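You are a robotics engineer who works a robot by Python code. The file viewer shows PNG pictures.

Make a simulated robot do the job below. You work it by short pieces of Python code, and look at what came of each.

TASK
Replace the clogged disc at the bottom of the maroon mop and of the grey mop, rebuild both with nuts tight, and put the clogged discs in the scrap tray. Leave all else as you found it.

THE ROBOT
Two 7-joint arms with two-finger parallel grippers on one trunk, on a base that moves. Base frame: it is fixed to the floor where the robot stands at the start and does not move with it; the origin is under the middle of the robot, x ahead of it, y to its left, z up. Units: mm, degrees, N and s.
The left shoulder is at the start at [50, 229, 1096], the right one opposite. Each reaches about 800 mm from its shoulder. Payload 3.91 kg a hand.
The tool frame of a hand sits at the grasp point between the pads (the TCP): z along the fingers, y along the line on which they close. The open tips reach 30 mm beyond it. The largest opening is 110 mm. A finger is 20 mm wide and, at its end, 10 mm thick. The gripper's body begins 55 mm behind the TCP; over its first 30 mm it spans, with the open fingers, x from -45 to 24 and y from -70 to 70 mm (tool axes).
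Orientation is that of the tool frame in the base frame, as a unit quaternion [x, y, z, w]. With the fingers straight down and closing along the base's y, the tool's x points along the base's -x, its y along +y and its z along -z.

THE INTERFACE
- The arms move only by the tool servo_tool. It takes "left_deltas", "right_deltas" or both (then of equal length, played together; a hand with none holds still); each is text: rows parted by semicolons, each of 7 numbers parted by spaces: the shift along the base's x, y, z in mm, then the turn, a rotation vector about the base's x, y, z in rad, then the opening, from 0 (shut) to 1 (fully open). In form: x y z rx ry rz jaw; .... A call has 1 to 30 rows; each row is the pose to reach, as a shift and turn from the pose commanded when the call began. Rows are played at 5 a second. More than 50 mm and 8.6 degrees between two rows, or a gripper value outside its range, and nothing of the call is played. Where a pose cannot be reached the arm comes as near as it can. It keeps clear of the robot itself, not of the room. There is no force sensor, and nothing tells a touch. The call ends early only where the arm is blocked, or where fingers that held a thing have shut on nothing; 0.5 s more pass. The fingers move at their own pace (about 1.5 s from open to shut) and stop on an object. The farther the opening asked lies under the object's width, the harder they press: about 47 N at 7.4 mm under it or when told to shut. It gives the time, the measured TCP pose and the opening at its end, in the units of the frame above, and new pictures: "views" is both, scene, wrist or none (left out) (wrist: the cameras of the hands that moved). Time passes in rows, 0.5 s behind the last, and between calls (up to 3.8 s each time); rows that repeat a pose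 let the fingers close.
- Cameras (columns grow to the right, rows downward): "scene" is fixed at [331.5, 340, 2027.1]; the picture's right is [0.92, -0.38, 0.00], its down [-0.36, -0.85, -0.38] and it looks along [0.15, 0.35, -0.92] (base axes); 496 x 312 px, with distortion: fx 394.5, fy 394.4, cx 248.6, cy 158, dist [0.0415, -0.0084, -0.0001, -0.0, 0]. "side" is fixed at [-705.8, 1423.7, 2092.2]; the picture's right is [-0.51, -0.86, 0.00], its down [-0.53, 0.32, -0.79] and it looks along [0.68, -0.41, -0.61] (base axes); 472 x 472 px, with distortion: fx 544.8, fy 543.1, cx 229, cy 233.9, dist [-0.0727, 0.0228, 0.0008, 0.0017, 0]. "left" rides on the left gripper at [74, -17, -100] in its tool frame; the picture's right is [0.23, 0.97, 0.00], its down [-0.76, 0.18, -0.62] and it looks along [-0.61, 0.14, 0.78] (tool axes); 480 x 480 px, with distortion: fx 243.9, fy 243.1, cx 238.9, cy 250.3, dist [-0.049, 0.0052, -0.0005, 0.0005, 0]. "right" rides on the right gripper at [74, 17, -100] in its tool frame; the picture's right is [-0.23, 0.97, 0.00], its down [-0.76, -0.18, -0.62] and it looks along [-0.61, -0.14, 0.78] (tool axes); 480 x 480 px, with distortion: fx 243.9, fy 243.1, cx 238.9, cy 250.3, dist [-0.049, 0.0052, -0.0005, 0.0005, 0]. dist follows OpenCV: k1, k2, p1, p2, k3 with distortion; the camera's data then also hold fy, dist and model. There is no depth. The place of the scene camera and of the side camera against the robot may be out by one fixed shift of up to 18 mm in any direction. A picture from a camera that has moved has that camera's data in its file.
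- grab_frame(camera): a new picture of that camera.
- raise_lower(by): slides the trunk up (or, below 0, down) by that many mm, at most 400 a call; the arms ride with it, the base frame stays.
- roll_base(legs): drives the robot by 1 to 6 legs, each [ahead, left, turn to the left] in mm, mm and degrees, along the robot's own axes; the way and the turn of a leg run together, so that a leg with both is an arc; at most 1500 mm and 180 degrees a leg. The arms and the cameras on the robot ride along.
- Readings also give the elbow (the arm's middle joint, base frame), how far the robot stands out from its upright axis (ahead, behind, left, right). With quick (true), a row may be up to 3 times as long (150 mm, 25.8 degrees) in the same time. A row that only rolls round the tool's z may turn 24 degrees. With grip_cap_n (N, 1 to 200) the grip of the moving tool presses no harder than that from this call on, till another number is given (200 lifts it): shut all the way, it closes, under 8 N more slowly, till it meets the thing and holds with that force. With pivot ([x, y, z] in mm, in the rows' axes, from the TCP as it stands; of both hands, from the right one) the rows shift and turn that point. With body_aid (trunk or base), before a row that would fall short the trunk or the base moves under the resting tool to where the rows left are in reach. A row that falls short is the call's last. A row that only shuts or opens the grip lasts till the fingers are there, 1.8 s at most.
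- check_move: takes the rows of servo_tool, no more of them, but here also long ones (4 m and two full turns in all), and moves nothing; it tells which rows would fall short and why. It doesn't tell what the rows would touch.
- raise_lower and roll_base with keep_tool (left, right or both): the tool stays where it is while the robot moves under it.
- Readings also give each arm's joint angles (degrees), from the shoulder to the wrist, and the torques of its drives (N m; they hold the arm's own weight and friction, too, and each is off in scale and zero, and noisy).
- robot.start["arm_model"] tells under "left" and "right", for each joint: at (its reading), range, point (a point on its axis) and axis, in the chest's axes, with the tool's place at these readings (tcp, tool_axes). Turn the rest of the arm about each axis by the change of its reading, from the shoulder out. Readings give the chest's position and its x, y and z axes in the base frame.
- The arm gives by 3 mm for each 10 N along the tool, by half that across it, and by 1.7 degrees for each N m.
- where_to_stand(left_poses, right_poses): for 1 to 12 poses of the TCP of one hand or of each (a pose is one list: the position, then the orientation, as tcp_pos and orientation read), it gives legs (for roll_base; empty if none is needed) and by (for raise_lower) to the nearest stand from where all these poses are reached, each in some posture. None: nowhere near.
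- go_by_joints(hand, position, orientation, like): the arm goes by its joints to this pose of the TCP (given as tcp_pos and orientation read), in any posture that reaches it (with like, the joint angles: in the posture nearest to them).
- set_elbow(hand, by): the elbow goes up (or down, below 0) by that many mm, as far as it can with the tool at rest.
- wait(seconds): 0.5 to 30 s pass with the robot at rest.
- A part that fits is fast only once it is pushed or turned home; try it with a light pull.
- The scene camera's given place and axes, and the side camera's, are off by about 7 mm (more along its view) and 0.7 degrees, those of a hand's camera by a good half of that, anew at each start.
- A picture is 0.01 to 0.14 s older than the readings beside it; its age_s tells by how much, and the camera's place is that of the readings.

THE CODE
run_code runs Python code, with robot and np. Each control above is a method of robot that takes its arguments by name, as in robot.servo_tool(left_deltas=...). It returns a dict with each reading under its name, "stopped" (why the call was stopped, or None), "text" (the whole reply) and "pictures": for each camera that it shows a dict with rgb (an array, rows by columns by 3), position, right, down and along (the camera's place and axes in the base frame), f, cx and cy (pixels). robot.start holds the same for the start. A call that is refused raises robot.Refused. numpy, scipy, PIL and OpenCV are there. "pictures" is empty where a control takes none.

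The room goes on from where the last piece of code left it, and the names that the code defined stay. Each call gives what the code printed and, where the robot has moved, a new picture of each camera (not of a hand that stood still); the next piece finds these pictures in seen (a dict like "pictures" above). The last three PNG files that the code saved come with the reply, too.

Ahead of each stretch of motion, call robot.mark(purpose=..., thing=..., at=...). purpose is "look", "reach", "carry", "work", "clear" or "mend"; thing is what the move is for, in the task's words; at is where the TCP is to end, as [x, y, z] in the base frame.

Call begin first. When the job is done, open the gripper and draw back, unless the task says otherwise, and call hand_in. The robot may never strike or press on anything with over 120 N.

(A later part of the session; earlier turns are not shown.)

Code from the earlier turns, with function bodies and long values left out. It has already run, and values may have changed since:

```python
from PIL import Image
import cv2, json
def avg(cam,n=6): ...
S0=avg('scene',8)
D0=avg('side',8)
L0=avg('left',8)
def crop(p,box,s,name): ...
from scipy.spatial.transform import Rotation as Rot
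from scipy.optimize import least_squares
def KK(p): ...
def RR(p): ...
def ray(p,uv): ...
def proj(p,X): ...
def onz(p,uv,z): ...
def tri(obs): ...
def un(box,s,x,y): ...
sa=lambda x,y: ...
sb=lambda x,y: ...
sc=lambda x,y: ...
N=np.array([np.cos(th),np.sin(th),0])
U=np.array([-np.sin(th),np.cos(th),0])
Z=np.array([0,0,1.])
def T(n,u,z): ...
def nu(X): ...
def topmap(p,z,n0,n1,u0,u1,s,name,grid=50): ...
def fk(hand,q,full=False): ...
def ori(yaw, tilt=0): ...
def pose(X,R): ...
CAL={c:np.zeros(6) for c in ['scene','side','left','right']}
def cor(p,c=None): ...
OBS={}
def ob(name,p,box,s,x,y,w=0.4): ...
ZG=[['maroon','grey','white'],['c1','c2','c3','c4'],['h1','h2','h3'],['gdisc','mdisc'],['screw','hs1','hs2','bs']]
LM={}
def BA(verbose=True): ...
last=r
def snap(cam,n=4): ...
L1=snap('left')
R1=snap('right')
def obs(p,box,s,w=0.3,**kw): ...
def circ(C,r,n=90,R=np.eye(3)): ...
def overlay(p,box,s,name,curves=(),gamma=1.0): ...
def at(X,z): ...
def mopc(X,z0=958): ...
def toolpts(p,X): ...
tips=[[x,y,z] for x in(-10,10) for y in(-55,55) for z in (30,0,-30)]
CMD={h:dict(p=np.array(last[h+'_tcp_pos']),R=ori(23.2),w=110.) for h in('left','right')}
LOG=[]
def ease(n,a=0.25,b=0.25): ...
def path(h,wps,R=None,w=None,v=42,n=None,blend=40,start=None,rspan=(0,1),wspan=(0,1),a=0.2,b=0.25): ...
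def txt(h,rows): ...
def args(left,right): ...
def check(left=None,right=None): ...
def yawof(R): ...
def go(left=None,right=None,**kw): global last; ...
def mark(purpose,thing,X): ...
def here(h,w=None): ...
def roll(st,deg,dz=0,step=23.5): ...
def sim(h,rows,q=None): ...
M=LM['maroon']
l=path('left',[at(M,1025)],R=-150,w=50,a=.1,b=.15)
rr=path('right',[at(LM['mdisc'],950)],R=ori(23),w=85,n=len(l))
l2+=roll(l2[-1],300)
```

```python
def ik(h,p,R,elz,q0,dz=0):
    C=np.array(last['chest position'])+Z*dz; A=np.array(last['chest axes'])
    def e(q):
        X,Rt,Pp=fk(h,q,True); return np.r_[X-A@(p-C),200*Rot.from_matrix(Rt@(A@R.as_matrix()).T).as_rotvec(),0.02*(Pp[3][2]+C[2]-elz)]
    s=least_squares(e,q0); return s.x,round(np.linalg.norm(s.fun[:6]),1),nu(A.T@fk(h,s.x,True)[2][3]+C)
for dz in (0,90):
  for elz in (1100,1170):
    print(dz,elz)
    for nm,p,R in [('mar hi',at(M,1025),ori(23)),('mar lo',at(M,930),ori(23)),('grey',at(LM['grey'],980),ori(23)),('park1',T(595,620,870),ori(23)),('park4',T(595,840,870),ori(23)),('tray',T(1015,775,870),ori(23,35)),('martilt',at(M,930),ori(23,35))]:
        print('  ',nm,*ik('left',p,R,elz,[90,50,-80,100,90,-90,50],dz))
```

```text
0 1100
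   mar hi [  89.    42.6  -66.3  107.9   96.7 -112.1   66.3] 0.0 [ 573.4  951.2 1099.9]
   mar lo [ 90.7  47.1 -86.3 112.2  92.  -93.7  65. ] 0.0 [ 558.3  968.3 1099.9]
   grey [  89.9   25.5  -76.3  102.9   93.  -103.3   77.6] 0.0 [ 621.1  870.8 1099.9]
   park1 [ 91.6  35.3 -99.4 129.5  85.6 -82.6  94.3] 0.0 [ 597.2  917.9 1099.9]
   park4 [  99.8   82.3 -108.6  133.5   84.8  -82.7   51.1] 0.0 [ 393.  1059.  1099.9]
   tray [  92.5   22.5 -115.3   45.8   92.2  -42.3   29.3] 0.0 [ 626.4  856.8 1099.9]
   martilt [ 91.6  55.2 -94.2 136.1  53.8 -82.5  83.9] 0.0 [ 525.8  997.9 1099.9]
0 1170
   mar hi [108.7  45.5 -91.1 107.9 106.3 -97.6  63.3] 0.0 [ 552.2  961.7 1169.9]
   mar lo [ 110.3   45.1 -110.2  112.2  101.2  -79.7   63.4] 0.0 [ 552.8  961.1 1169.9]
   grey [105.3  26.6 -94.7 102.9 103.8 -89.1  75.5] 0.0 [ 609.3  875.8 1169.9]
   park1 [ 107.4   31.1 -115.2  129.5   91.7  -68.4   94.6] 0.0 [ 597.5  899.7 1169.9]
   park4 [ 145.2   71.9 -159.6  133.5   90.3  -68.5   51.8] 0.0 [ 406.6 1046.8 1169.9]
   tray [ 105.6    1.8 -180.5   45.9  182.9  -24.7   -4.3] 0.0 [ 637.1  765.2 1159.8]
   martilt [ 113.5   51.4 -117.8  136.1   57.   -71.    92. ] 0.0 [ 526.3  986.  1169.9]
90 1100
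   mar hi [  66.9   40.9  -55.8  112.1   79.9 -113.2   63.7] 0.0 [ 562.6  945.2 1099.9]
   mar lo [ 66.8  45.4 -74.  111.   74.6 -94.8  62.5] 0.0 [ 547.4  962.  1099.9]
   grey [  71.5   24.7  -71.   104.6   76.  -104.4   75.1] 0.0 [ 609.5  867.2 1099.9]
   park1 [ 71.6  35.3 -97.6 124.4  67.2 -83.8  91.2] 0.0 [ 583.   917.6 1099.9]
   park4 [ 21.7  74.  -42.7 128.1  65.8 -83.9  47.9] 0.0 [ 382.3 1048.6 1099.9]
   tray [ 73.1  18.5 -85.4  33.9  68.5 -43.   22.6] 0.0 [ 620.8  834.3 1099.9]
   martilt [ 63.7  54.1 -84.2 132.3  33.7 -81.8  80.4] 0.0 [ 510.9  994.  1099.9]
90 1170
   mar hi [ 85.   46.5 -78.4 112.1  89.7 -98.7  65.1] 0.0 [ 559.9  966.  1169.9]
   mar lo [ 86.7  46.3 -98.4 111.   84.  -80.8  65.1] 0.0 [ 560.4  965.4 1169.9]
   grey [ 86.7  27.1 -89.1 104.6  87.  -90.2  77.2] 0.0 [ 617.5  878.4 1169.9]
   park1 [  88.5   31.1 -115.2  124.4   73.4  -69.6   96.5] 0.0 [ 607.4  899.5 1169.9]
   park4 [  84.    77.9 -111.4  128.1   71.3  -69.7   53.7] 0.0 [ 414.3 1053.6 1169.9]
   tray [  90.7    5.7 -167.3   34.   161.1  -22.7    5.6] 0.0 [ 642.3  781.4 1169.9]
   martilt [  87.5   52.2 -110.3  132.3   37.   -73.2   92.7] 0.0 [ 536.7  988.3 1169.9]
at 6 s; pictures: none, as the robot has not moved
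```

```python
qg,_,_=ik('left',at(M,1025),ori(-200),1135,[100,44,-79,108,101,-105,-160]); print(qg)
q0=np.array(last['left_joint angles']); C=np.array(last['chest position']); A=np.array(last['chest axes'])
for s in np.linspace(0,1,11):
    X,Rt,Pp=fk('left',q0+(qg-q0)*s,True); print(nu(A.T@X+C),np.round(Rt[:,2],2).tolist(),nu(A.T@Pp[3]+C))
rr=path('right',[at(LM['mdisc'],935)],R=ori(23),w=85)
mark('reach','new maroon disc',at(LM['mdisc'],935))
go(right=rr)
```

```text
[  98.6   44.8  -78.5  107.9  101.5 -104.7 -158. ]
[ 661.1  932.1 1165.2] [-0.0, 0.0, -1.0] [ 378.1 1000.2 1280.2]
[ 636.7  975.4 1143.1] [0.03, -0.08, -1.0] [ 345.9 1025.9 1245.9]
[ 621.7  997.9 1109.1] [0.04, -0.18, -0.98] [ 328.  1045.4 1203.9]
[ 619.6  998.9 1071. ] [0.04, -0.27, -0.96] [ 326.3 1058.2 1159.3]
[ 629.6  980.  1036.4] [0.02, -0.35, -0.93] [ 340.7 1063.9 1117.8]
[ 647.7  944.8 1011.2] [-0.01, -0.41, -0.91] [ 369.  1062.5 1084.7]
[668.3 897.9 997.9] [-0.05, -0.42, -0.91] [ 407.6 1054.1 1064.1]
[686.1 845.  995.9] [-0.09, -0.38, -0.92] [ 451.6 1038.9 1058.9]
[ 697.8  791.9 1002.2] [-0.1, -0.3, -0.95] [ 495.7 1017.6 1069.8]
[ 702.7  743.9 1012.9] [-0.07, -0.17, -0.98] [ 534.4  990.8 1096. ]
[ 702.8  705.5 1025. ] [0.0, 0.0, -1.0] [ 563.2  959.4 1134.9]
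t 10.0 right 19 cmd [825.7  17.7 935. ] yaw 23 err [-1.3  0.9 -0.8] [ 0.1 -0.   0.1] w 85.4 
   j [98.4, 55.7, -100.2, 53.3, 95.9, -90.2, -2.6] tq [11.99, -1.28, 4.34, -0.06, -0.11, 0.12, 0.03] elb [ 526.    51.5 1120.2] chest 1095.8
at 10 s; pictures: scene, right, side
```

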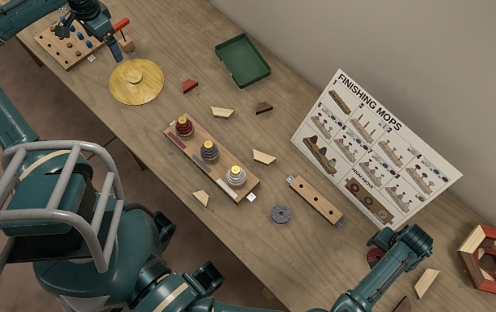

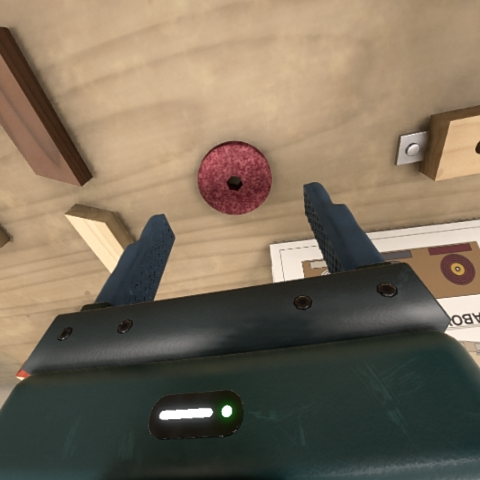

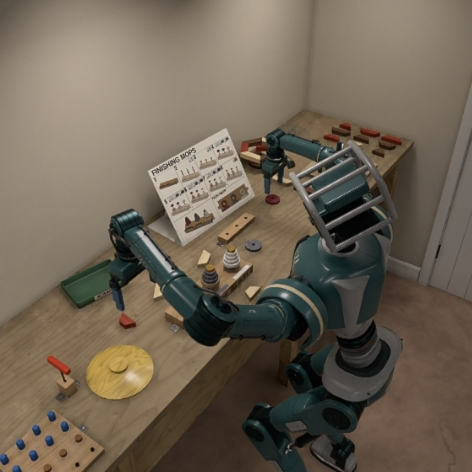

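```python
R2=snap('right',6)
overlay(R2,(190,133,280,223),11,'a.png',[],0.6)
overlay(R2,(385,100,480,190),10,'b.png',[],1)
Pg=at(M,1045); Rg=ori(-200)
qg,_,_=ik('left',Pg,Rg,1160,[100,44,-79,108,101,-105,-160]); print(qg)
mark('reach','nut of the maroon mop',Pg)
r=robot.go_by_joints(hand='left',position=[float(v) for v in Pg],orientation=[float(v) for v in Rg.as_quat()],like=[float(v) for v in qg]); last=r; print(r['text'])
CMD['left']=dict(p=Pg,R=Rg,w=110.); print(Pg,Rg.as_quat().tolist())
```

```text
[ 105.3   44.6  -83.3  106.3  105.7 -103.4 -159. ]
t: 14.4
left_tcp_pos: [371.1, 924.4, 1046.2]
left_orientation: [0.985, -0.174, 0.001, 0.001]
left_width: 110.0
left_joint angles: [105.8, 44.9, -83.8, 106.5, 106.1, -103.1, -159.2]
left_joint torques: [9.37, -0.54, 5.68, -2.34, 0.09, -0.01, -0.08]
left_elbow: [138.3, 1096.3, 1163.3]
right_tcp_pos: [751.5, 338.8, 934.2]
right_orientation: [-0.198, 0.98, 0.0, 0.001]
right_width: 85.4
right_joint angles: [98.2, 55.8, -99.7, 53.4, 95.5, -90.4, -2.5]
right_joint torques: [11.81, -2.5, 4.37, -0.34, 0.0, 0.06, -0.07]
right_elbow: [464.0, 250.6, 1120.2]
trunk travel left (down, up): [-316.0, 187.0]
robot x, y, heading: [55.3, 590.2, 23.5]
stands out: [583.0, 295.0, 497.0, 567.0]
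chest position: [58.1, 593.2, 1097.4]
chest axes: [[0.9192, 0.3938, 0.0], [-0.3938, 0.9192, -0.0001], [0.0, 0.0001, 1.0]]
[ 371.3  924.1 1045. ] [0.9848077530122081, -0.17364817766693033, 0.0, 0.0]
at 14 s; pictures: scene, left, side, a.png, b.png
```

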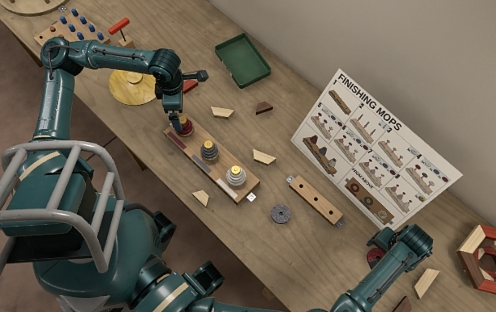

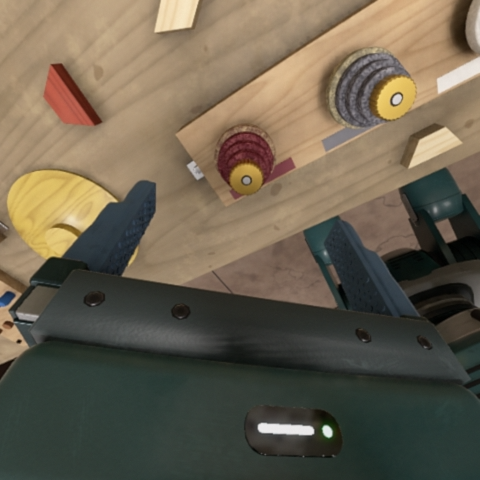

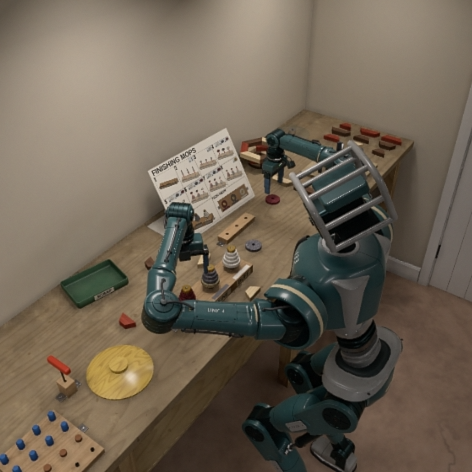

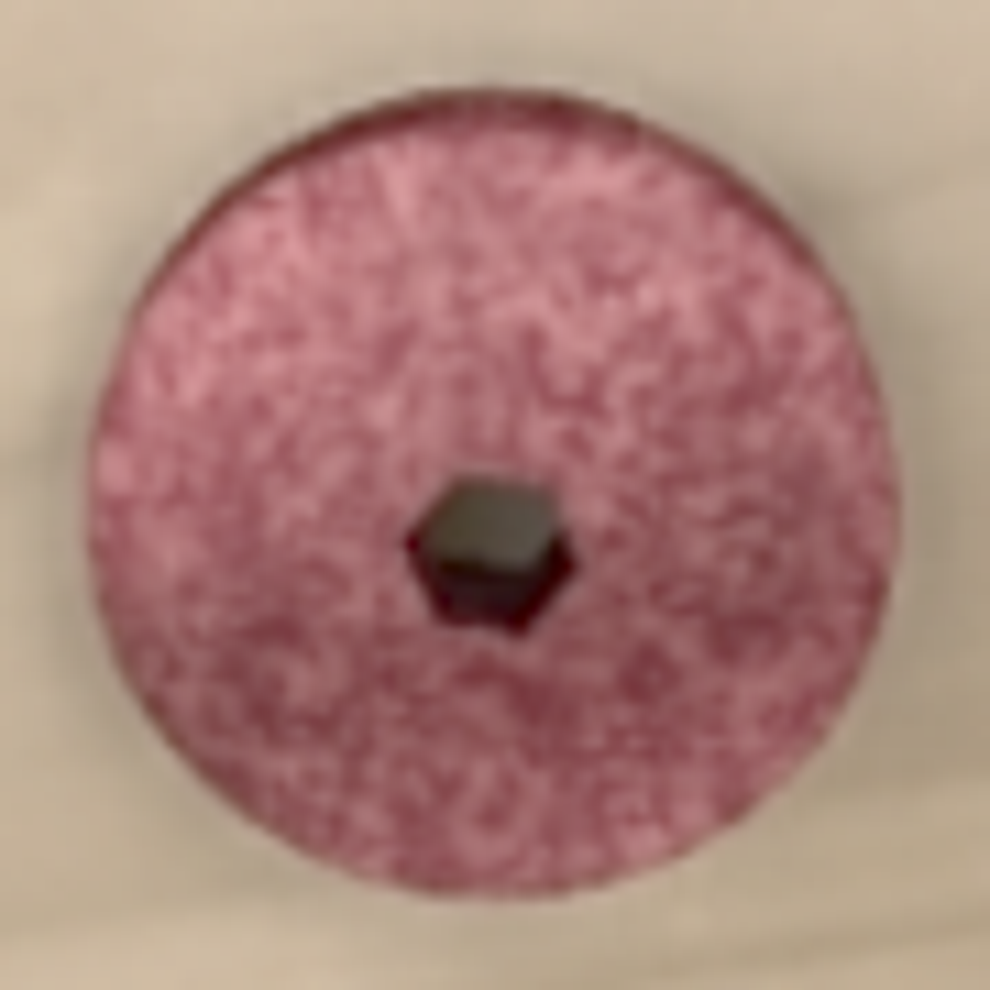

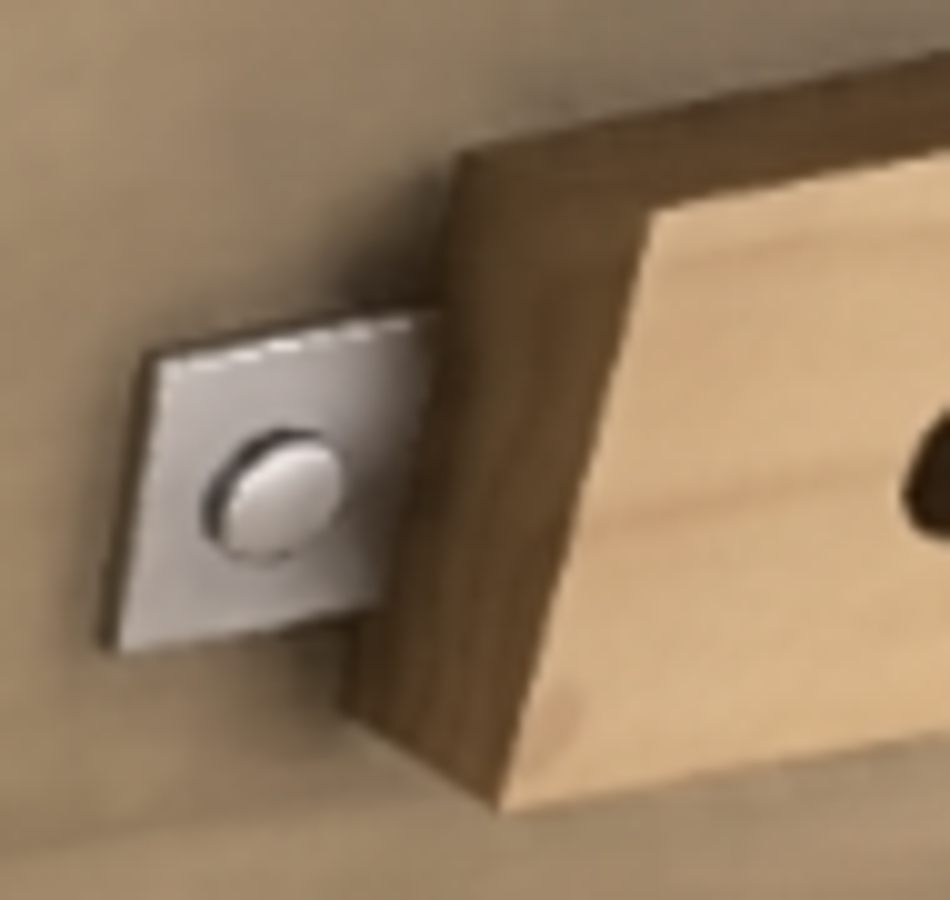

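```python
L2=snap('left',6)
overlay(L2,(168,110,308,215),9,'a.png',[],0.8)
overlay(L2,(315,35,475,160),8,'b.png',[],0.8)
for k in ['maroon','grey','c1','c2','m1','m2','m3','m4','g1','g2','w1','w2']: print(k,proj(cor(L2),LM[k]))
for p,h in((L2,'left'),(R2,'right')):
    print(CMD[h]['R'].inv().apply(p['position']-CMD[h]['p']),np.round(RR(p)@CMD[h]['R'].as_matrix(),4).tolist())
R2b=snap('right',2); print(R2b['position']-R2['position'],R2b['tcp']-R2['tcp'],np.round(RR(R2b)-RR(R2),4).tolist(), cv2.phaseCorrelate(R2['rgb'][100:228,170:298,0].astype(float),R2b['rgb'][100:228,170:298,0].astype(float)))
```

```text
maroon [242.2 178.6]
grey [392.7  95.7]
c1 [223.1 206.3]
c2 [171.9 133.5]
m1 [232.  198.8]
m2 [226.3 190.3]
m3 [288.2 155.9]
m4 [292.7 166.3]
g1 [322.7 150.7]
g2 [318.6 139.3]
w1 [435.1  91.8]
w2 [434.3  77.5]
[ 73.7 -17.  -99.8] [[0.2252, 0.9743, -0.0022], [-0.7632, 0.175, -0.622], [-0.6057, 0.1417, 0.783]]
[ 74.1  16.3 -97.3] [[-0.228, 0.9737, -0.0025], [-0.7614, -0.1799, -0.6229], [-0.6069, -0.1401, 0.7823]]
[-0.2 -0.2  0. ] [-0.1 -0.4  0. ] [[0.0011, 0.0002, -0.0006], [-0.0004, -0.0006, 0.0006], [0.0008, -0.001, 0.0005]] ((0.4648141489496709, 0.0188212468166995), 0.9660542121213485)
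at 14 s; pictures: a.png, b.png
```

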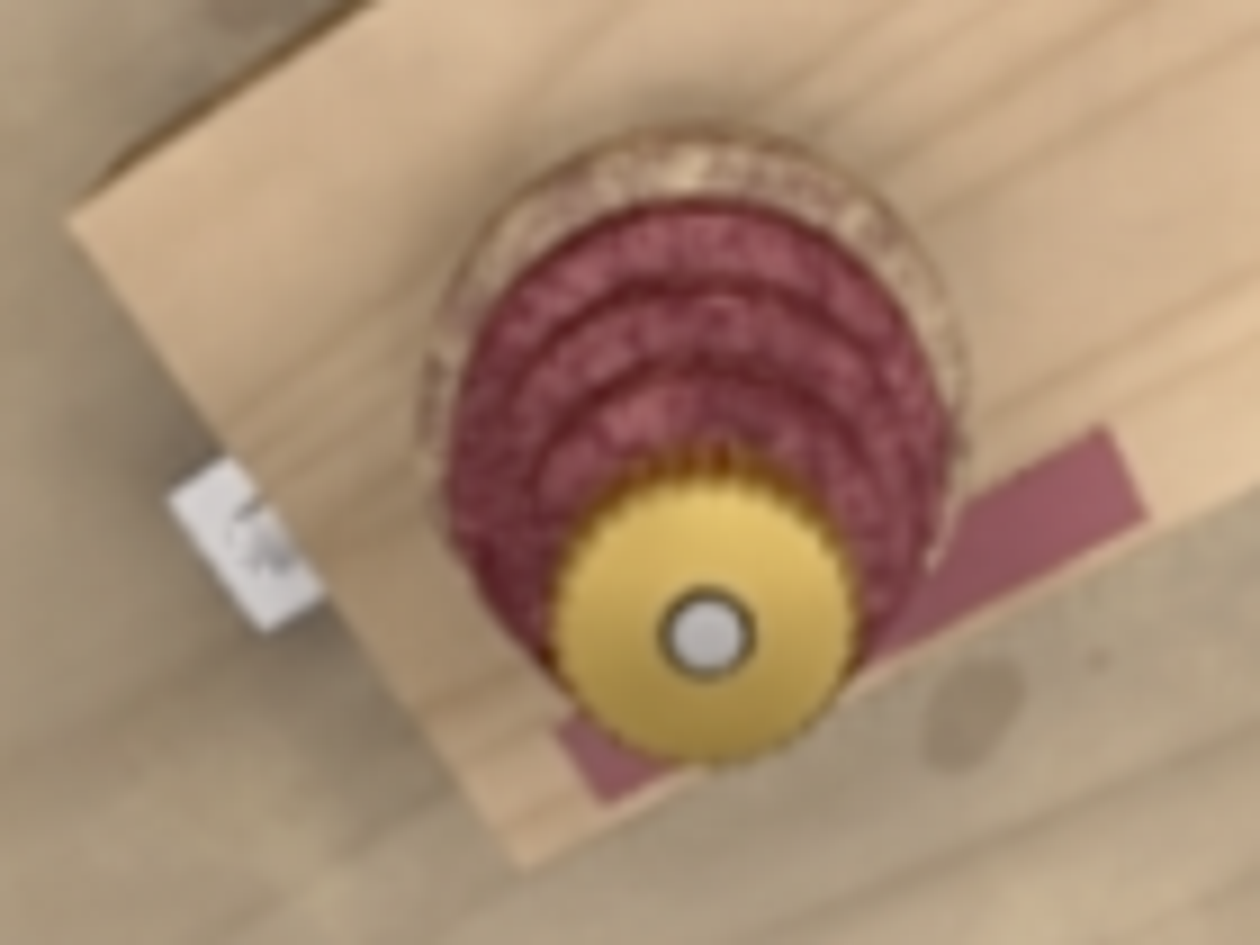

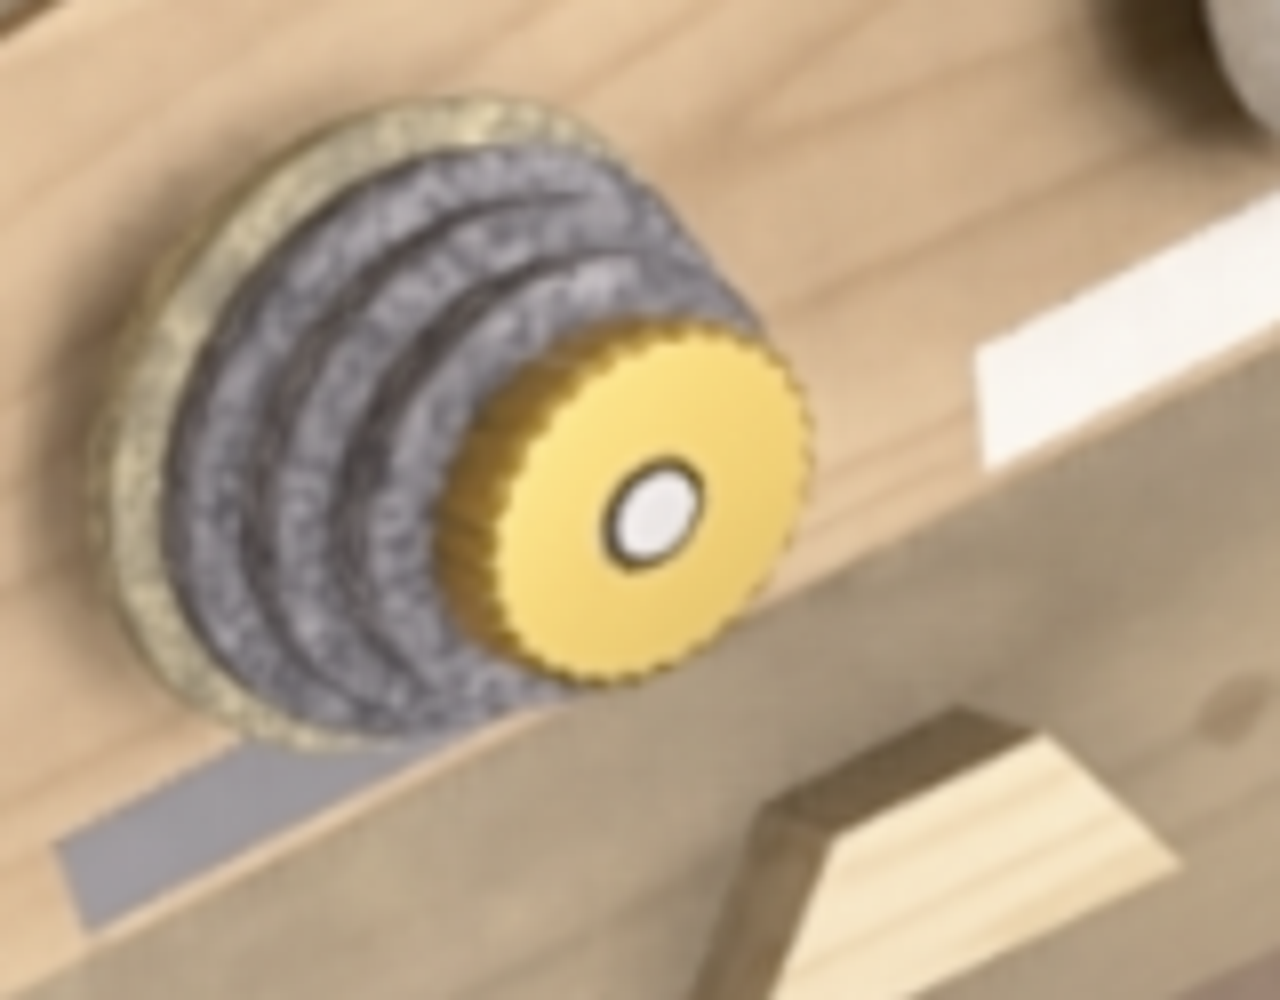

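```python
obs(L2,(168,110),9,maroon=(707,635),c1=(522,871),c2=(64,221),m1=(607,805),m2=(554,733),m3=(1106,423),m4=(1150,517))
obs(L2,(315,35),8,grey=(655,515),g1=(88,936),g2=(52,846),w1=(986,471),w2=(976,352))
obs(R2,(190,133),11,mdisc=(492,555)); obs(R2,(385,100),10,hs2=(281,498))
def nomcam(h):
    s=1 if h=='left' else -1; a=np.radians(13.13)*s; b=np.radians(38.5)
    rt=np.array([np.sin(a),np.cos(a),0]); al=np.array([-np.cos(a)*np.sin(b),np.sin(a)*np.sin(b),np.cos(b)])
    return np.array([73.7,-17.2*s,-99.8]),np.array([rt,np.cross(al,rt),al])
def toolcam(h,c=None):
    t,R=nomcam(h); p={k:L0[k] for k in('f','fy','cx','cy','dist')}; p.update(position=t,right=R[0],down=R[1],along=R[2],cam=h); return cor(p,c)
FT={'left':[((1,-55),(329,115)),((-1,-55),(328,262)),((1,55),(1238,302)),((-1,55),(1171,425))],
    'right':[((1,-55),(275,291)),((-1,-55),(343,404)),((1,55),(1177,103)),((-1,55),(1176,247))]}
def cor(p,c=None,d=None):
    c=CAL[p['cam']] if c is None else c
    d=p.get('d') if d is None else d
    if '_R' not in p: p['_R']=RR(p)
    R=p['_R']; q=dict(p); q['position']=p['position']+R.T@c[3:]
    R2_=Rot.from_rotvec(np.radians(c[:3])).as_matrix()@R
    if d is not None:
        q['position']=q['position']+d[3:]; R2_=R2_@Rot.from_rotvec(np.radians(d[:3])).as_matrix().T
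    q['right'],q['down'],q['along']=R2_; q.pop('_R'); return q
def truetool(p):
    q=cor(p); tc=toolcam(p['cam']); Rt=RR(q).T@RR(tc); return q['position']-Rt@tc['position'],Rt
def BA(show=('maroon','grey','c1','gdisc','mdisc','hs2')):
    names=[k for k in OBS if len(OBS[k])>=2]; cams=list(CAL); pics={}
    for i,k in enumerate(names):
        for p,uv,w in OBS[k]: pics.setdefault(id(p),(p,[]))[1].append((i,uv,w))
    hp=[p for p,l in pics.values() if p['cam'] in FT]; ix={id(p):i for i,p in enumerate(hp)}; o=24+3*len(names)
    x0=np.concatenate([CAL[c] for c in cams]+[LM[k] if k in LM else tri([(cor(p),uv) for p,uv,w in OBS[k]])[0] for k in names]+[p.get('d',np.zeros(6)) for p in hp])
    def f(x):
        C={c:x[6*i:6*i+6] for i,c in enumerate(cams)}; X=x[24:o].reshape(-1,3); D=x[o:].reshape(-1,6); r=[(D/[.15,.15,.15,1,1,1]).ravel()]
        for c in cams:
            s=(0.5,10) if c in('scene','side') else (0.3,2.5)
            r+=[C[c][:3]/s[0],C[c][3:]/s[1]]
        for h in FT:
            r.append(((proj(toolcam(h,C[h]),[[a[0]*9.6,a[1],30] for a,b in FT[h]])-[un((90,160),5,*b) for a,b in FT[h]])/0.5).ravel())
        for p,l in pics.values():
            uv=np.atleast_2d(proj(cor(p,C[p['cam']],D[ix[id(p)]] if id(p) in ix else None),X[[a[0] for a in l]]))
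            r.append(((uv-np.array([a[1] for a in l]))/np.array([a[2] for a in l])[:,None]).ravel())
        for g in ZG:
            z=np.array([X[names.index(k),2] for k in g if k in names]); r.append((z-z.mean())/0.2)
        return np.concatenate(r)
    s=least_squares(f,x0,loss='soft_l1',f_scale=2.); sd=np.sqrt(np.diag(np.linalg.inv(s.jac.T@s.jac)))
    for i,c in enumerate(cams):
        CAL[c]=s.x[6*i:6*i+6]; print(c,np.round(CAL[c],2).tolist(),np.round(sd[6*i:6*i+6],2).tolist())
    for p,d in zip(hp,s.x[o:].reshape(-1,6)): p['d']=d; print(p['cam'],nu(p['tcp']),np.round(nu(d[:3]),2).tolist(),nu(d[3:]),'true-read',nu(truetool(p)[0]-p['tcp']))
    for i,k in enumerate(names):
        LM[k]=s.x[24+3*i:27+3*i]
        if show is None or k in show: print(k,nu(LM[k]),sd[24+3*i:27+3*i],[round(float(np.linalg.norm(proj(cor(p),LM[k])-uv)),1) for p,uv,w in OBS[k]])
BA(None)
```

```text
scene [0.23, -0.45, 0.28, 7.58, 7.36, -4.36] [0.28, 0.26, 0.11, 5.63, 5.98, 2.18]
side [0.13, 0.0, -0.57, 5.91, 5.6, 2.13] [0.18, 0.16, 0.18, 5.31, 5.83, 5.19]
left [0.25, 0.17, -0.2, -4.62, -1.26, 0.47] [0.13, 0.12, 0.09, 0.4, 0.37, 0.4]
right [0.15, -0.03, 0.41, 3.27, 1.05, -1.22] [0.17, 0.14, 0.11, 0.44, 0.47, 0.44]
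right [ 699.5  568.9 1157.4] [-0.03, 0.06, 0.07] [-0.9  0.3  0.1] true-read [-0.4  0.2 -0.1]
left [ 661.1  931.3 1165.7] [0.07, 0.02, -0.01] [-0.1  0.1 -0. ] true-read [ 0.4 -1.3 -0.5]
left [ 702.8  705.9 1046.2] [0.02, -0.02, 0.03] [ 1.2 -0.5  0.1] true-read [ 1.1 -1.1 -1.1]
left [ 505.9  226.5 1165.9] [0.01, -0.05, -0.06] [0.2 0.4 0.1] true-read [ 0.4 -1.3  0.4]
right [824.4  18.6 934.2] [-0.02, 0.06, 0.04] [-0.7 -0.1 -0.2] true-read [ 0.2 -1.8 -1.9]
right [ 397.8 -122.2 1156.5] [-0.06, -0.03, 0.01] [ 0.4 -0.1 -0.1] true-read [ 1.7 -1.   1.5]
maroon [703.  704.4 958.6] [0.7 0.7 0.8] [0.1, 0.1, 0.0, 0.1, 0.0]
grey [703.3 589.5 958.6] [0.7 0.7 0.8] [0.2, 0.1, 0.2, 0.1]
white [703.4 474.2 958.6] [0.7 0.7 0.8] [0.2, 0.1, 0.3, 0.1]
c1 [653.4 758.9 872.5] [0.8 0.8 0.9] [0.0, 0.1, 0.2, 0.3, 0.3]
c2 [752.4 759.2 872.6] [0.9 0.8 0.9] [0.2, 0.3, 0.2, 0.2, 0.2]
c3 [654.1 419.4 872.6] [0.8 0.8 0.9] [0.5, 0.1, 0.8, 0.3]
c4 [753.  420.2 872.6] [0.9 0.8 0.9] [0.4, 0.1, 0.1]
screw [702.7 407.6 841.1] [1.  1.1 1.2] [0.1, 0.1]
gdisc [726.5 305.5 850.1] [0.9 0.8 1.3] [0.3, 0.1, 0.2, 0.2]
h1 [833.3 319.2 858.7] [1.2 1.  1.2] [0.1, 0.2, 0.1]
h2 [833.3 258.9 858.7] [1.1 0.9 1.2] [0.2, 0.1, 0.1, 0.1]
h3 [833.6 198.6 858.7] [1.2 0.9 1.2] [0.1, 0.1, 0.1, 0.1]
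mdisc [827.1  15.6 850.2] [1.2 0.9 1.3] [0.3, 0.0, 0.3, 0.0, 0.0]
hs1 [831.5 360.7 841.1] [1.1 0.9 1.2] [0.2, 0.2, 0.1]
hs2 [833.2 156.2 841.1] [1.1 1.  1.2] [0.5, 0.3, 0.1, 0.1]
red1 [ 588.  -129.   854.5] [1.6 1.1 1.9] [0.3, 0.5, 0.2]
red2 [ 606.9 -101.1  855.5] [1.6 1.1 1.8] [0.4, 0.5, 0.4]
bd [ 590.4 -230.8  849.2] [2.1 1.5 2.3] [0.3, 0.1, 0.5]
bs [ 714.3 -215.3  841.1] [2.  1.4 1.2] [0.1, 0.3]
m1 [656.5 743.9 872.6] [0.8 0.8 0.9] [0.2, 0.1, 0.7, 0.3, 0.4]
m2 [669.4 744.1 872.7] [0.8 0.8 0.9] [0.0, 0.3, 0.1, 0.1, 0.2]
m3 [670.  664.4 872.7] [0.8 0.7 0.9] [0.0, 0.3, 0.5, 0.2, 0.2]
m4 [656.6 664.5 872.7] [0.8 0.7 0.9] [0.1, 0.1, 0.3, 0.1, 0.0]
g1 [656.4 629.4 872.7] [0.8 0.7 0.9] [0.2, 0.1, 0.5, 0.3, 0.2]
g2 [669.9 629.5 872.6] [0.8 0.7 0.9] [0.1, 0.0, 0.5, 0.2, 0.1]
w1 [656.5 514.6 872.7] [0.7 0.7 0.9] [0.1, 0.3, 0.7, 0.1, 0.2]
w2 [670.1 514.4 872.6] [0.7 0.7 0.9] [0.4, 0.4, 0.4, 0.0, 0.2]
w3 [670.6 433.9 872.6] [0.8 0.7 0.9] [0.1, 0.2, 0.7, 0.3]
w4 [656.5 433.9 872.6] [0.7 0.7 0.9] [0.1, 0.1, 0.2, 0.2]
screwL [702.9 770.6 841.1] [1.  0.9 1.2] [0.0, 0.2]
g4 [657.2 549.2 872.6] [0.9 1.  0.9] [0.1, 0.5, 0.1]
g3 [669.9 549.  872.6] [0.9 1.  0.9] [0.0, 0.1, 0.1]
at 14 s; pictures: none, as the robot has not moved
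```

```python
from scipy.ndimage import map_coordinates, gaussian_filter1d
def samp(p,uv):
    return np.stack([map_coordinates(p['rgb'][...,c].astype(float),[uv[...,1],uv[...,0]],order=3,mode='nearest') for c in range(3)],-1)
def fitc(p,q,C,r,angs=None,rng=2.0,fixr=False,it=2,wt=None):
    C=np.array(C,float); a=np.radians(np.arange(0,360,4) if angs is None else angs); D=np.stack([np.cos(a),np.sin(a),0*a],1)
    for k in range(it):
        s=np.arange(-rng,rng+.01,0.05); X=C+D[:,None]*(r+s)[None,:,None]
        V=samp(p,proj(q,X.reshape(-1,3)).reshape(len(a),len(s),2)); G=gaussian_filter1d(V,4,axis=1,order=1)
        g=np.linalg.norm(G,axis=2) if wt is None else G@np.array(wt,float)
        E=X[np.arange(len(a)),g.argmax(1)]
        f=least_squares(lambda x:np.r_[np.linalg.norm(E[:,:2]-x[:2],axis=1)-x[2],(x[2]-r)*(1000 if fixr else 0)],[C[0],C[1],r],loss='cauchy',f_scale=0.25)
        C[:2]=f.x[:2]; r=f.x[2]; rng=max(1.0,rng*.6)
    return C,round(r,2),round(float(np.median(abs(f.fun[:-1]))),2)
M=LM['maroon'];G=LM['grey']
for p in (L1,L2,R1):
    for z in (957,958.6,960):
        C,r,e=fitc(p,cor(p),at(M,z),13.3); print(z,nu(C),r,e)
C,r,e=fitc(R2,cor(R2),LM['mdisc'],29.5,np.arange(-70,120,3)); print(nu(C),r,e)
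hx=np.array([nu(onz(cor(R2),un((190,133),11,*v),850.2)) for v in [(403,543),(457,470),(546,478),(581,563),(526,641),(436,628)]]); print(hx,np.linalg.norm(hx-hx.mean(0),axis=1),np.degrees(np.arctan2(*(hx-hx.mean(0))[:,[1,0]].T)))
def mopc(X,z0=958.3,hn=12,t=12,rs=(18.5,22,25.7,29.3)):
    return [np.vstack([circ(at(X,z0),13.3,60),circ(at(X,z0-hn),13.3,60)])]+[np.vstack([circ(at(X,z0-hn-t*i),r,60),circ(at(X,z0-hn-t*i-t),r,60)]) for i,r in enumerate(rs)]
overlay(L2,(320,40,425,135),12,'a.png',mopc(G),0.8)
overlay(L0,(372,195,440,255),16,'b.png',mopc(LM['white']))
q=cor(R2)
for z in (836,837,838,839): print(z,nu(onz(q,un((385,100),10,457,153),z)),nu(onz(q,un((385,100),10,340,707),z)))
print(nu(onz(q,un((385,100),10,652,213),858.7)),nu(onz(q,un((385,100),10,497,814),858.7)))
```

```text
957 [703.4 704.  957. ] 12.81 0.2
958.6 [702.8 705.1 958.6] 12.75 0.2
960 [702.3 706.  960. ] 12.72 0.18
957 [702.5 704.9 957. ] 13.19 0.29
958.6 [703.1 704.6 958.6] 13.08 0.29
960 [703.7 704.4 960. ] 12.98 0.29
957 [703.4 704.6 957. ] 12.66 0.17
958.6 [703.  704.  958.6] 12.6 0.15
960 [702.7 703.4 960. ] 12.54 0.16
[826.5  15.7 850.2] 29.26 0.11
[[824.8   9.6 850.2]
 [820.4  14.7 850.2]
 [822.3  20.7 850.2]
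 [829.1  21.7 850.2]
 [834.1  16.5 850.2]
 [831.7  10.3 850.2]] [6.4 6.8 7.  6.5 7.1 7. ] [-110.9 -172.4  132.9   71.7    7.4  -48.9]
836 [811.5 167.8 836. ] [854.6 167.8 836. ]
837 [811.2 167.1 837. ] [854.1 167.2 837. ]
838 [810.9 166.5 838. ] [853.6 166.5 838. ]
839 [810.6 165.8 839. ] [853.1 165.8 839. ]
[811.  166.8 858.7] [854.3 166.9 858.7]
at 14 s; pictures: a.png, b.png
```

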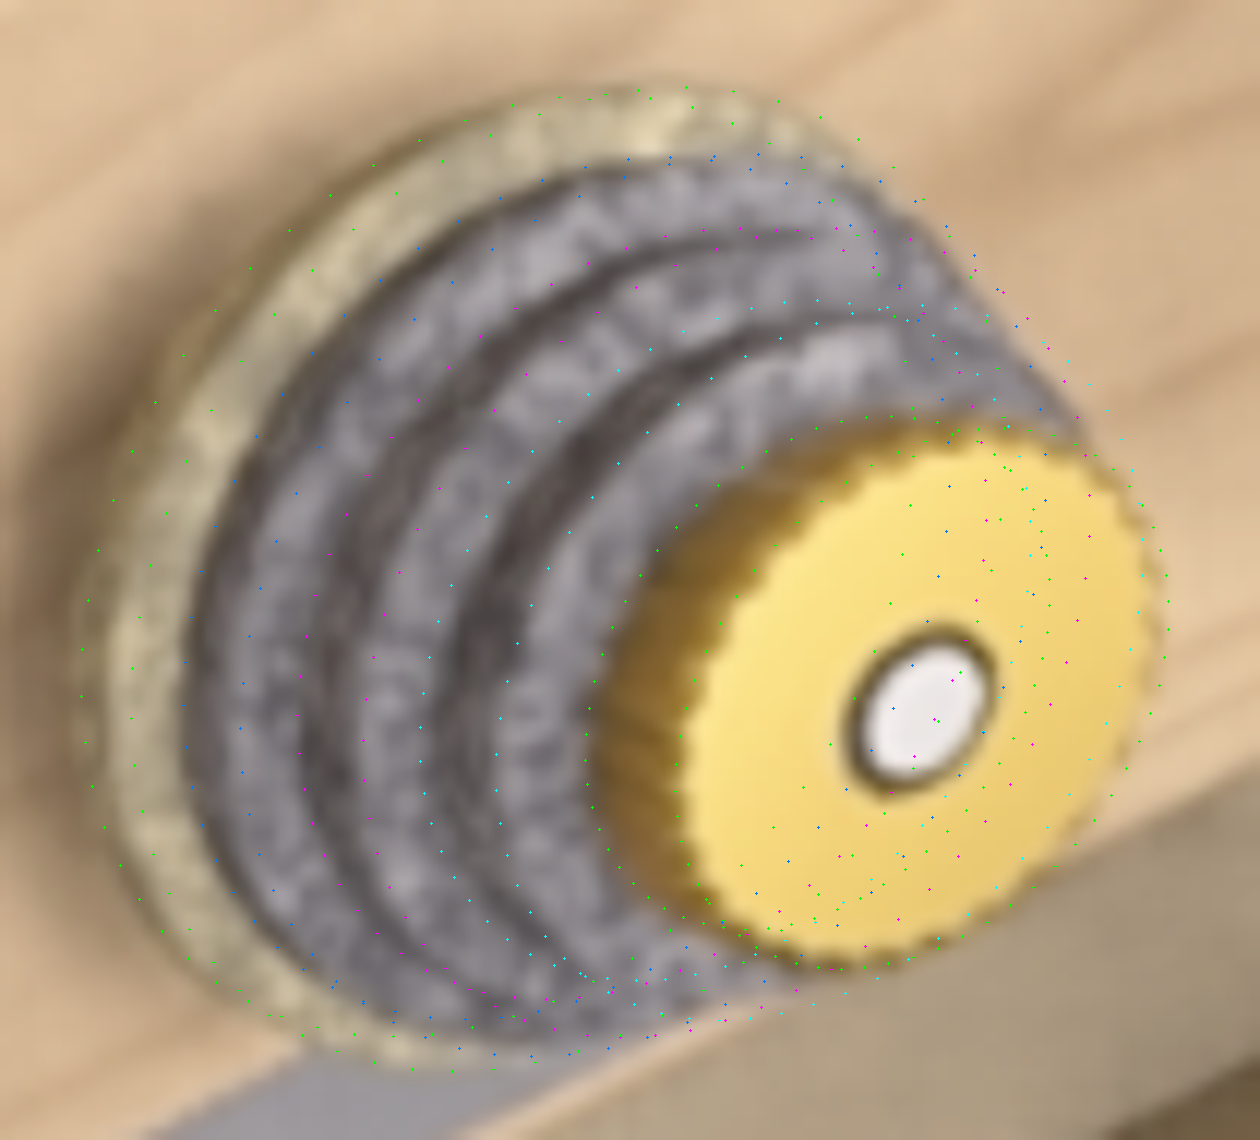

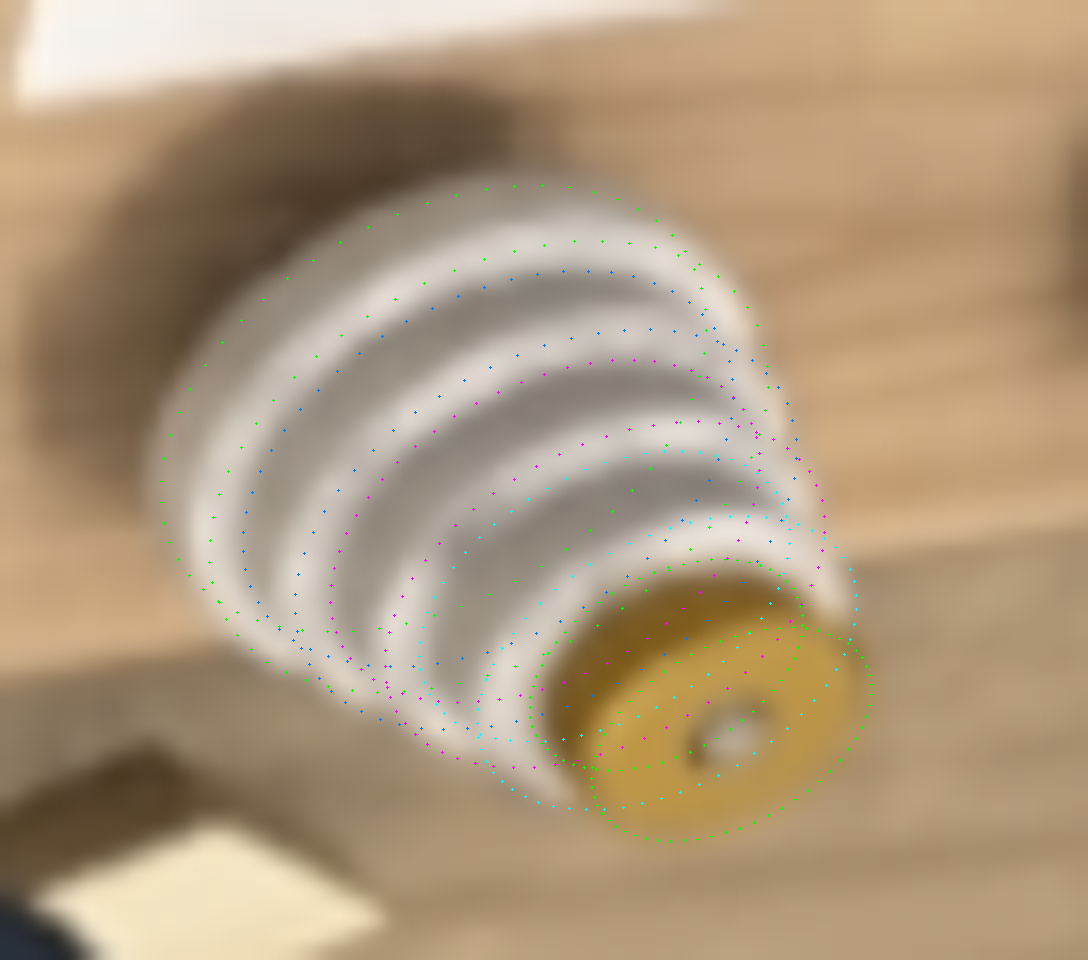

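```python
tg=T(702.2,705.1,979.5)
mark('reach','nut of the maroon mop',tg)
go(path('left',[tg],w=40,n=6,wspan=(0,.9)))
L3=snap('left')
def intool(p,X):
    t,Rt=truetool(p); return Rt.T@(X-t)
C,r_,e=fitc(L3,cor(L3),at(M,958.4),13.0); print(nu(C),r_,e,intool(L3,C))
C,r_,e=fitc(L3,cor(L3),at(C,958.4),4.2,rng=1); print(nu(C),r_,e,intool(L3,C))
overlay(L3,(180,130,320,290),7,'a.png',[circ(at(M,958.4),13),circ(at(M,947.4),13)],0.8)
st=(CMD['left']['p'],CMD['left']['R'],0.)
check([st]+roll(st,320,1.5))
```

```text
t 16.0 left 6 cmd [702.2 705.1 979.5] yaw 160 err [-0.7  0.4  0.2] [-0.2 -0.  -0.1] w 40.3 
   j [98.4, 46.8, -86.4, 111.2, 99.0, -96.8, -158.3] tq [9.3, 0.54, 5.51, -1.15, 0.01, 0.1, -0.01] elb [ 558.5  966.3 1131.9] chest 1097.4
[702.8 703.6 958.4] 13.27 0.16 [ 1.4 -0.6 19.9]
[702.3 703.6 958.4] 3.52 0.17 [ 1.  -0.3 19.9]
left hand would fall short: row 10, 11, 12, 13, 14, 15, 16, 17 (row 10: joint 7 at its end (1 is at the shoulder); short by 0.0 mm and 162.0 degrees; another posture of the arm reaches the last pose; with body_aid the robot looks for a place from which the rows are in reach)
at 16 s; pictures: scene, left, side, a.png
```

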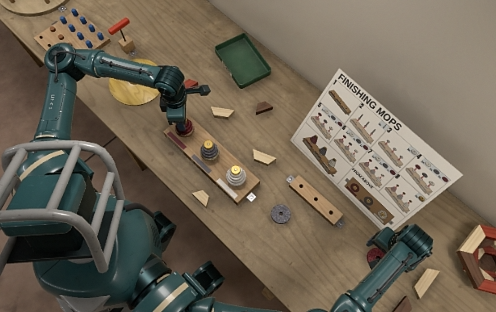

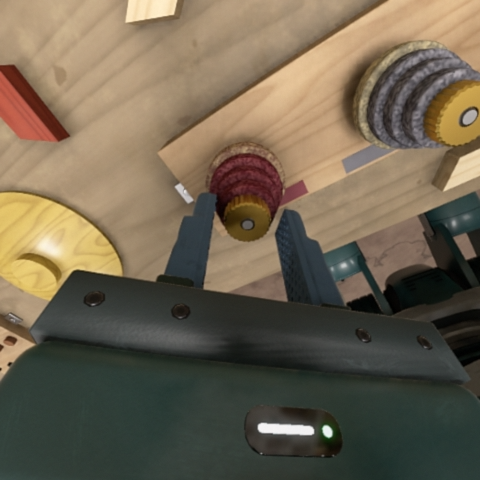

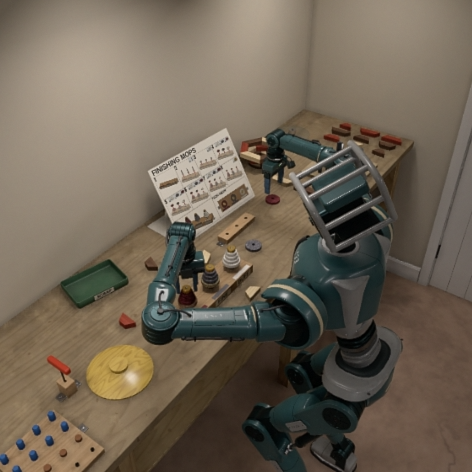

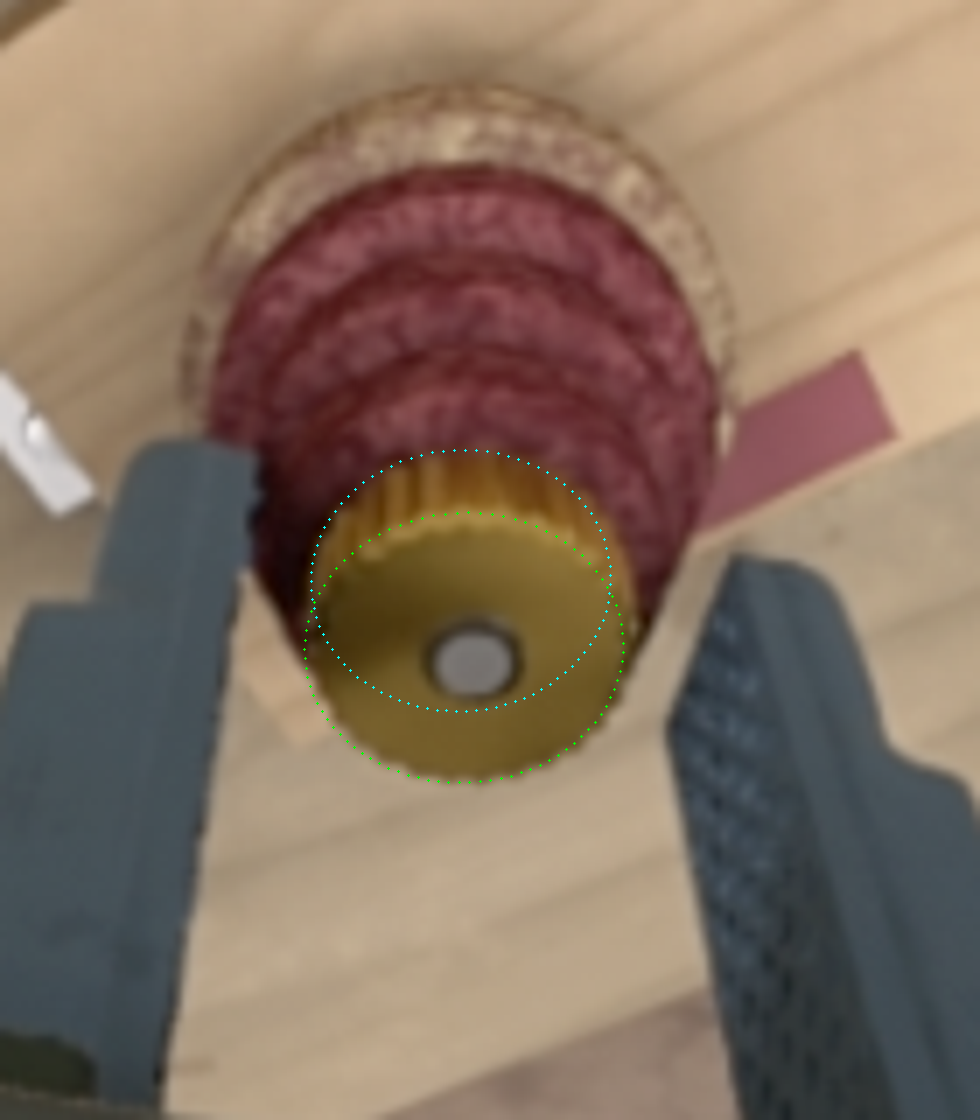

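```python
def txt(h,rows):
    c=CMD[h]; out=[]; prev=np.zeros(3)
    for p,R,w in rows:
        rv=(R*c['R'].inv()).as_rotvec(); a=np.linalg.norm(rv)
        if a>1e-6: rv=min([rv*(a+2*np.pi*k)/a for k in(-1,0,1)],key=lambda v:np.linalg.norm(v-prev))
        prev=rv
        out.append(' '.join(['%.3f'%v for v in p-c['p']]+['%.6f'%v for v in rv]+['%.4f'%np.clip(w/110,0,1)]))
    return '; '.join(out)
ZB=872.65; ZT=837.4
SP=[];SN=[];SI=[]
for i,uc in enumerate((704.25,589.25,474.25)):
    nc=663.1+0.17*i
    for sg in(-1,1):
        for u in np.arange(-36,37,4): SP.append(T(nc+sg*6.7,uc+u,ZB));SN.append(sg*N);SI.append(i)
        for n in np.arange(-4.5,4.6,1): SP.append(T(nc+n,uc+sg*40.05,ZB));SN.append(sg*U);SI.append(i)
SP,SN,SI=map(np.array,(SP,SN,SI))
def visible(p,X,held=0):
    q=cor(p); t,Rt=truetool(p); o=q['position']; ok=np.ones(len(X),bool); uv=proj(q,X)
    ok&=(uv[:,0]>6)&(uv[:,0]<474)&(uv[:,1]>6)&((X-o)@q['along']>30)
    ok&=uv[:,1]<(255+0.145*uv[:,0] if p['cam']=='left' else 318-0.145*uv[:,0])-5
    for s in np.linspace(0.05,1,70):
        Y=o+(X-o)*s
        for k in('maroon','grey','white'):
            ok&=~((Y[:,2]>894)&(Y[:,2]<960)&(np.linalg.norm(Y[:,:2]-LM[k][:2],axis=1)<np.minimum(32,32-(Y[:,2]-909)*0.31)))
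        Yt=(Y-t)@Rt
        ok&=~((abs(Yt[:,0])<13)&(Yt[:,2]<32)&(abs(Yt[:,1])>p['w']/2-2)&(abs(Yt[:,1])<p['w']/2+np.where(Yt[:,2]>5,14,22)))
        ok&=~((np.hypot(Yt[:,0],Yt[:,1])<held+1)&(Yt[:,2]>16)&(Yt[:,2]<35))
    return ok
def loc(p,held=0,quiet=False):
    p['d']=np.zeros(6)
    for it,rng in enumerate((3.0,1.6,1.2)):
        ok=visible(p,SP,held); X0,D,I=SP[ok],SN[ok],SI[ok]; q=cor(p)
        if ok.sum()<10: print('loc: no strips'); return
        s=np.arange(-rng-1,rng+1.01,0.05); X=X0[:,None]+D[:,None]*s[None,:,None]; uv=proj(q,X.reshape(-1,3)).reshape(len(X0),len(s),2)
        V=samp(p,uv); W=np.array([[0.3,0.6,0.1],[0.5,0.5,0],[-0.2,-0.5,-0.3]])[I]
        g=gaussian_filter1d((V*W[:,None]).sum(2),6,axis=1,order=1); g[:,:20]=-9; g[:,-20:]=-9; j=g.argmax(1); gm=g.max(1)
        k=(j>20)&(j<len(s)-21)&(gm>0.3*np.median(gm)); E=uv[np.arange(len(j)),j][k]; X0=X0[k];D=D[k]
        tn=proj(q,X0+np.cross(D,Z))-proj(q,X0); nn=np.stack([tn[:,1],-tn[:,0]],1); nn/=np.linalg.norm(nn,axis=1)[:,None]
        f=least_squares(lambda d:np.r_[((proj(cor(p,None,d[:6]),X0+D*d[6])-E)*nn).sum(1)/0.5,d/[.1,.1,.1,1.5,1.5,1.,.3]],np.r_[p['d'],0],loss='soft_l1',f_scale=1.)
        p['d']=f.x[:6]
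    t,Rt=truetool(p)
    if not quiet: print('loc n',k.sum(),'res %.2f'%(np.median(abs(f.fun[:-7]))*.5),'drot',np.round(nu(f.x[:3]),2).tolist(),'dpos',nu(f.x[3:6]),'| tip',nu(t+Rt[:,2]*30),'tip-cmd',nu(t+Rt[:,2]*30-p['cmd']['p']-p['cmd']['R'].apply([0,0,30])) if 'cmd' in p else '')
def snap(cam,n=3):
    p=avg(cam,n); p['cam']=cam
    if cam in('left','right'):
        p['tcp']=np.array(last[cam+'_tcp_pos']); p['q']=np.array(last[cam+'_orientation']); p['w']=last[cam+'_width']; p['j']=last[cam+'_joint angles']; p['cmd']=dict(CMD[cam])
    return p
L0['w']=110;L3['cmd']=dict(CMD['left'])
for p in (L0,L1,R1,L2):
    print(nu(p['d'][3:])); pp=dict(p); loc(pp)
loc(L3)
for z in (957.5,958.5,959.5):
    C,r_,e=fitc(L3,cor(L3),at(M,z),3.5,rng=1.2,wt=[-1,-1,-1]); print(nu(C),r_,e,intool(L3,C))
    C,r_,e=fitc(L3,cor(L3),at(G,z),3.5,rng=1.2,wt=[-1,-1,-1]); print('  g',nu(C),r_,e)
check([st]+roll(st,320,1.5))
```

```text
[0.2 0.4 0.1]
loc n 82 res 0.14 drot [0.06, -0.0, -0.11] dpos [ 0.1  0.6 -0.1] | tip [ 506.2  225.4 1136. ] tip-cmd 
[-0.1  0.1 -0. ]
loc n 81 res 0.15 drot [-0.01, 0.01, -0.02] dpos [-0.5  1.4  0.5] | tip [ 661.1  931.1 1135.7] tip-cmd 
[-0.9  0.3  0.1]
loc n 174 res 0.11 drot [0.03, 0.04, 0.05] dpos [-1.  -0.  -0.6] | tip [ 699.1  568.9 1126.6] tip-cmd 
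[ 1.2 -0.5  0.1]
loc n 84 res 0.16 drot [0.07, -0.03, 0.04] dpos [ 1.2 -0.8  0.3] | tip [ 703.9  704.5 1015.3] tip-cmd 
loc n 41 res 0.09 drot [-0.0, -0.02, -0.0] dpos [ 0.3 -0.3 -1.1] | tip [701.7 703.8 947.2] tip-cmd [-0.5 -1.3 -2.3]
[702.2 703.8 957.5] 2.97 0.05 [ 0.3 -0.3 19.7]
  g [702.4 589.3 957.5] 3.03 0.04
[702.8 703.5 958.5] 2.94 0.05 [ 1.  -0.5 18.7]
  g [703.  590.  958.5] 3.01 0.05
[702.6 704.4 959.5] 3.95 0.32 [ 0.3 -1.1 17.7]
  g [702.9 589.9 959.5] 3.71 0.28
every row is in reach
at 16 s; pictures: scene, side
```

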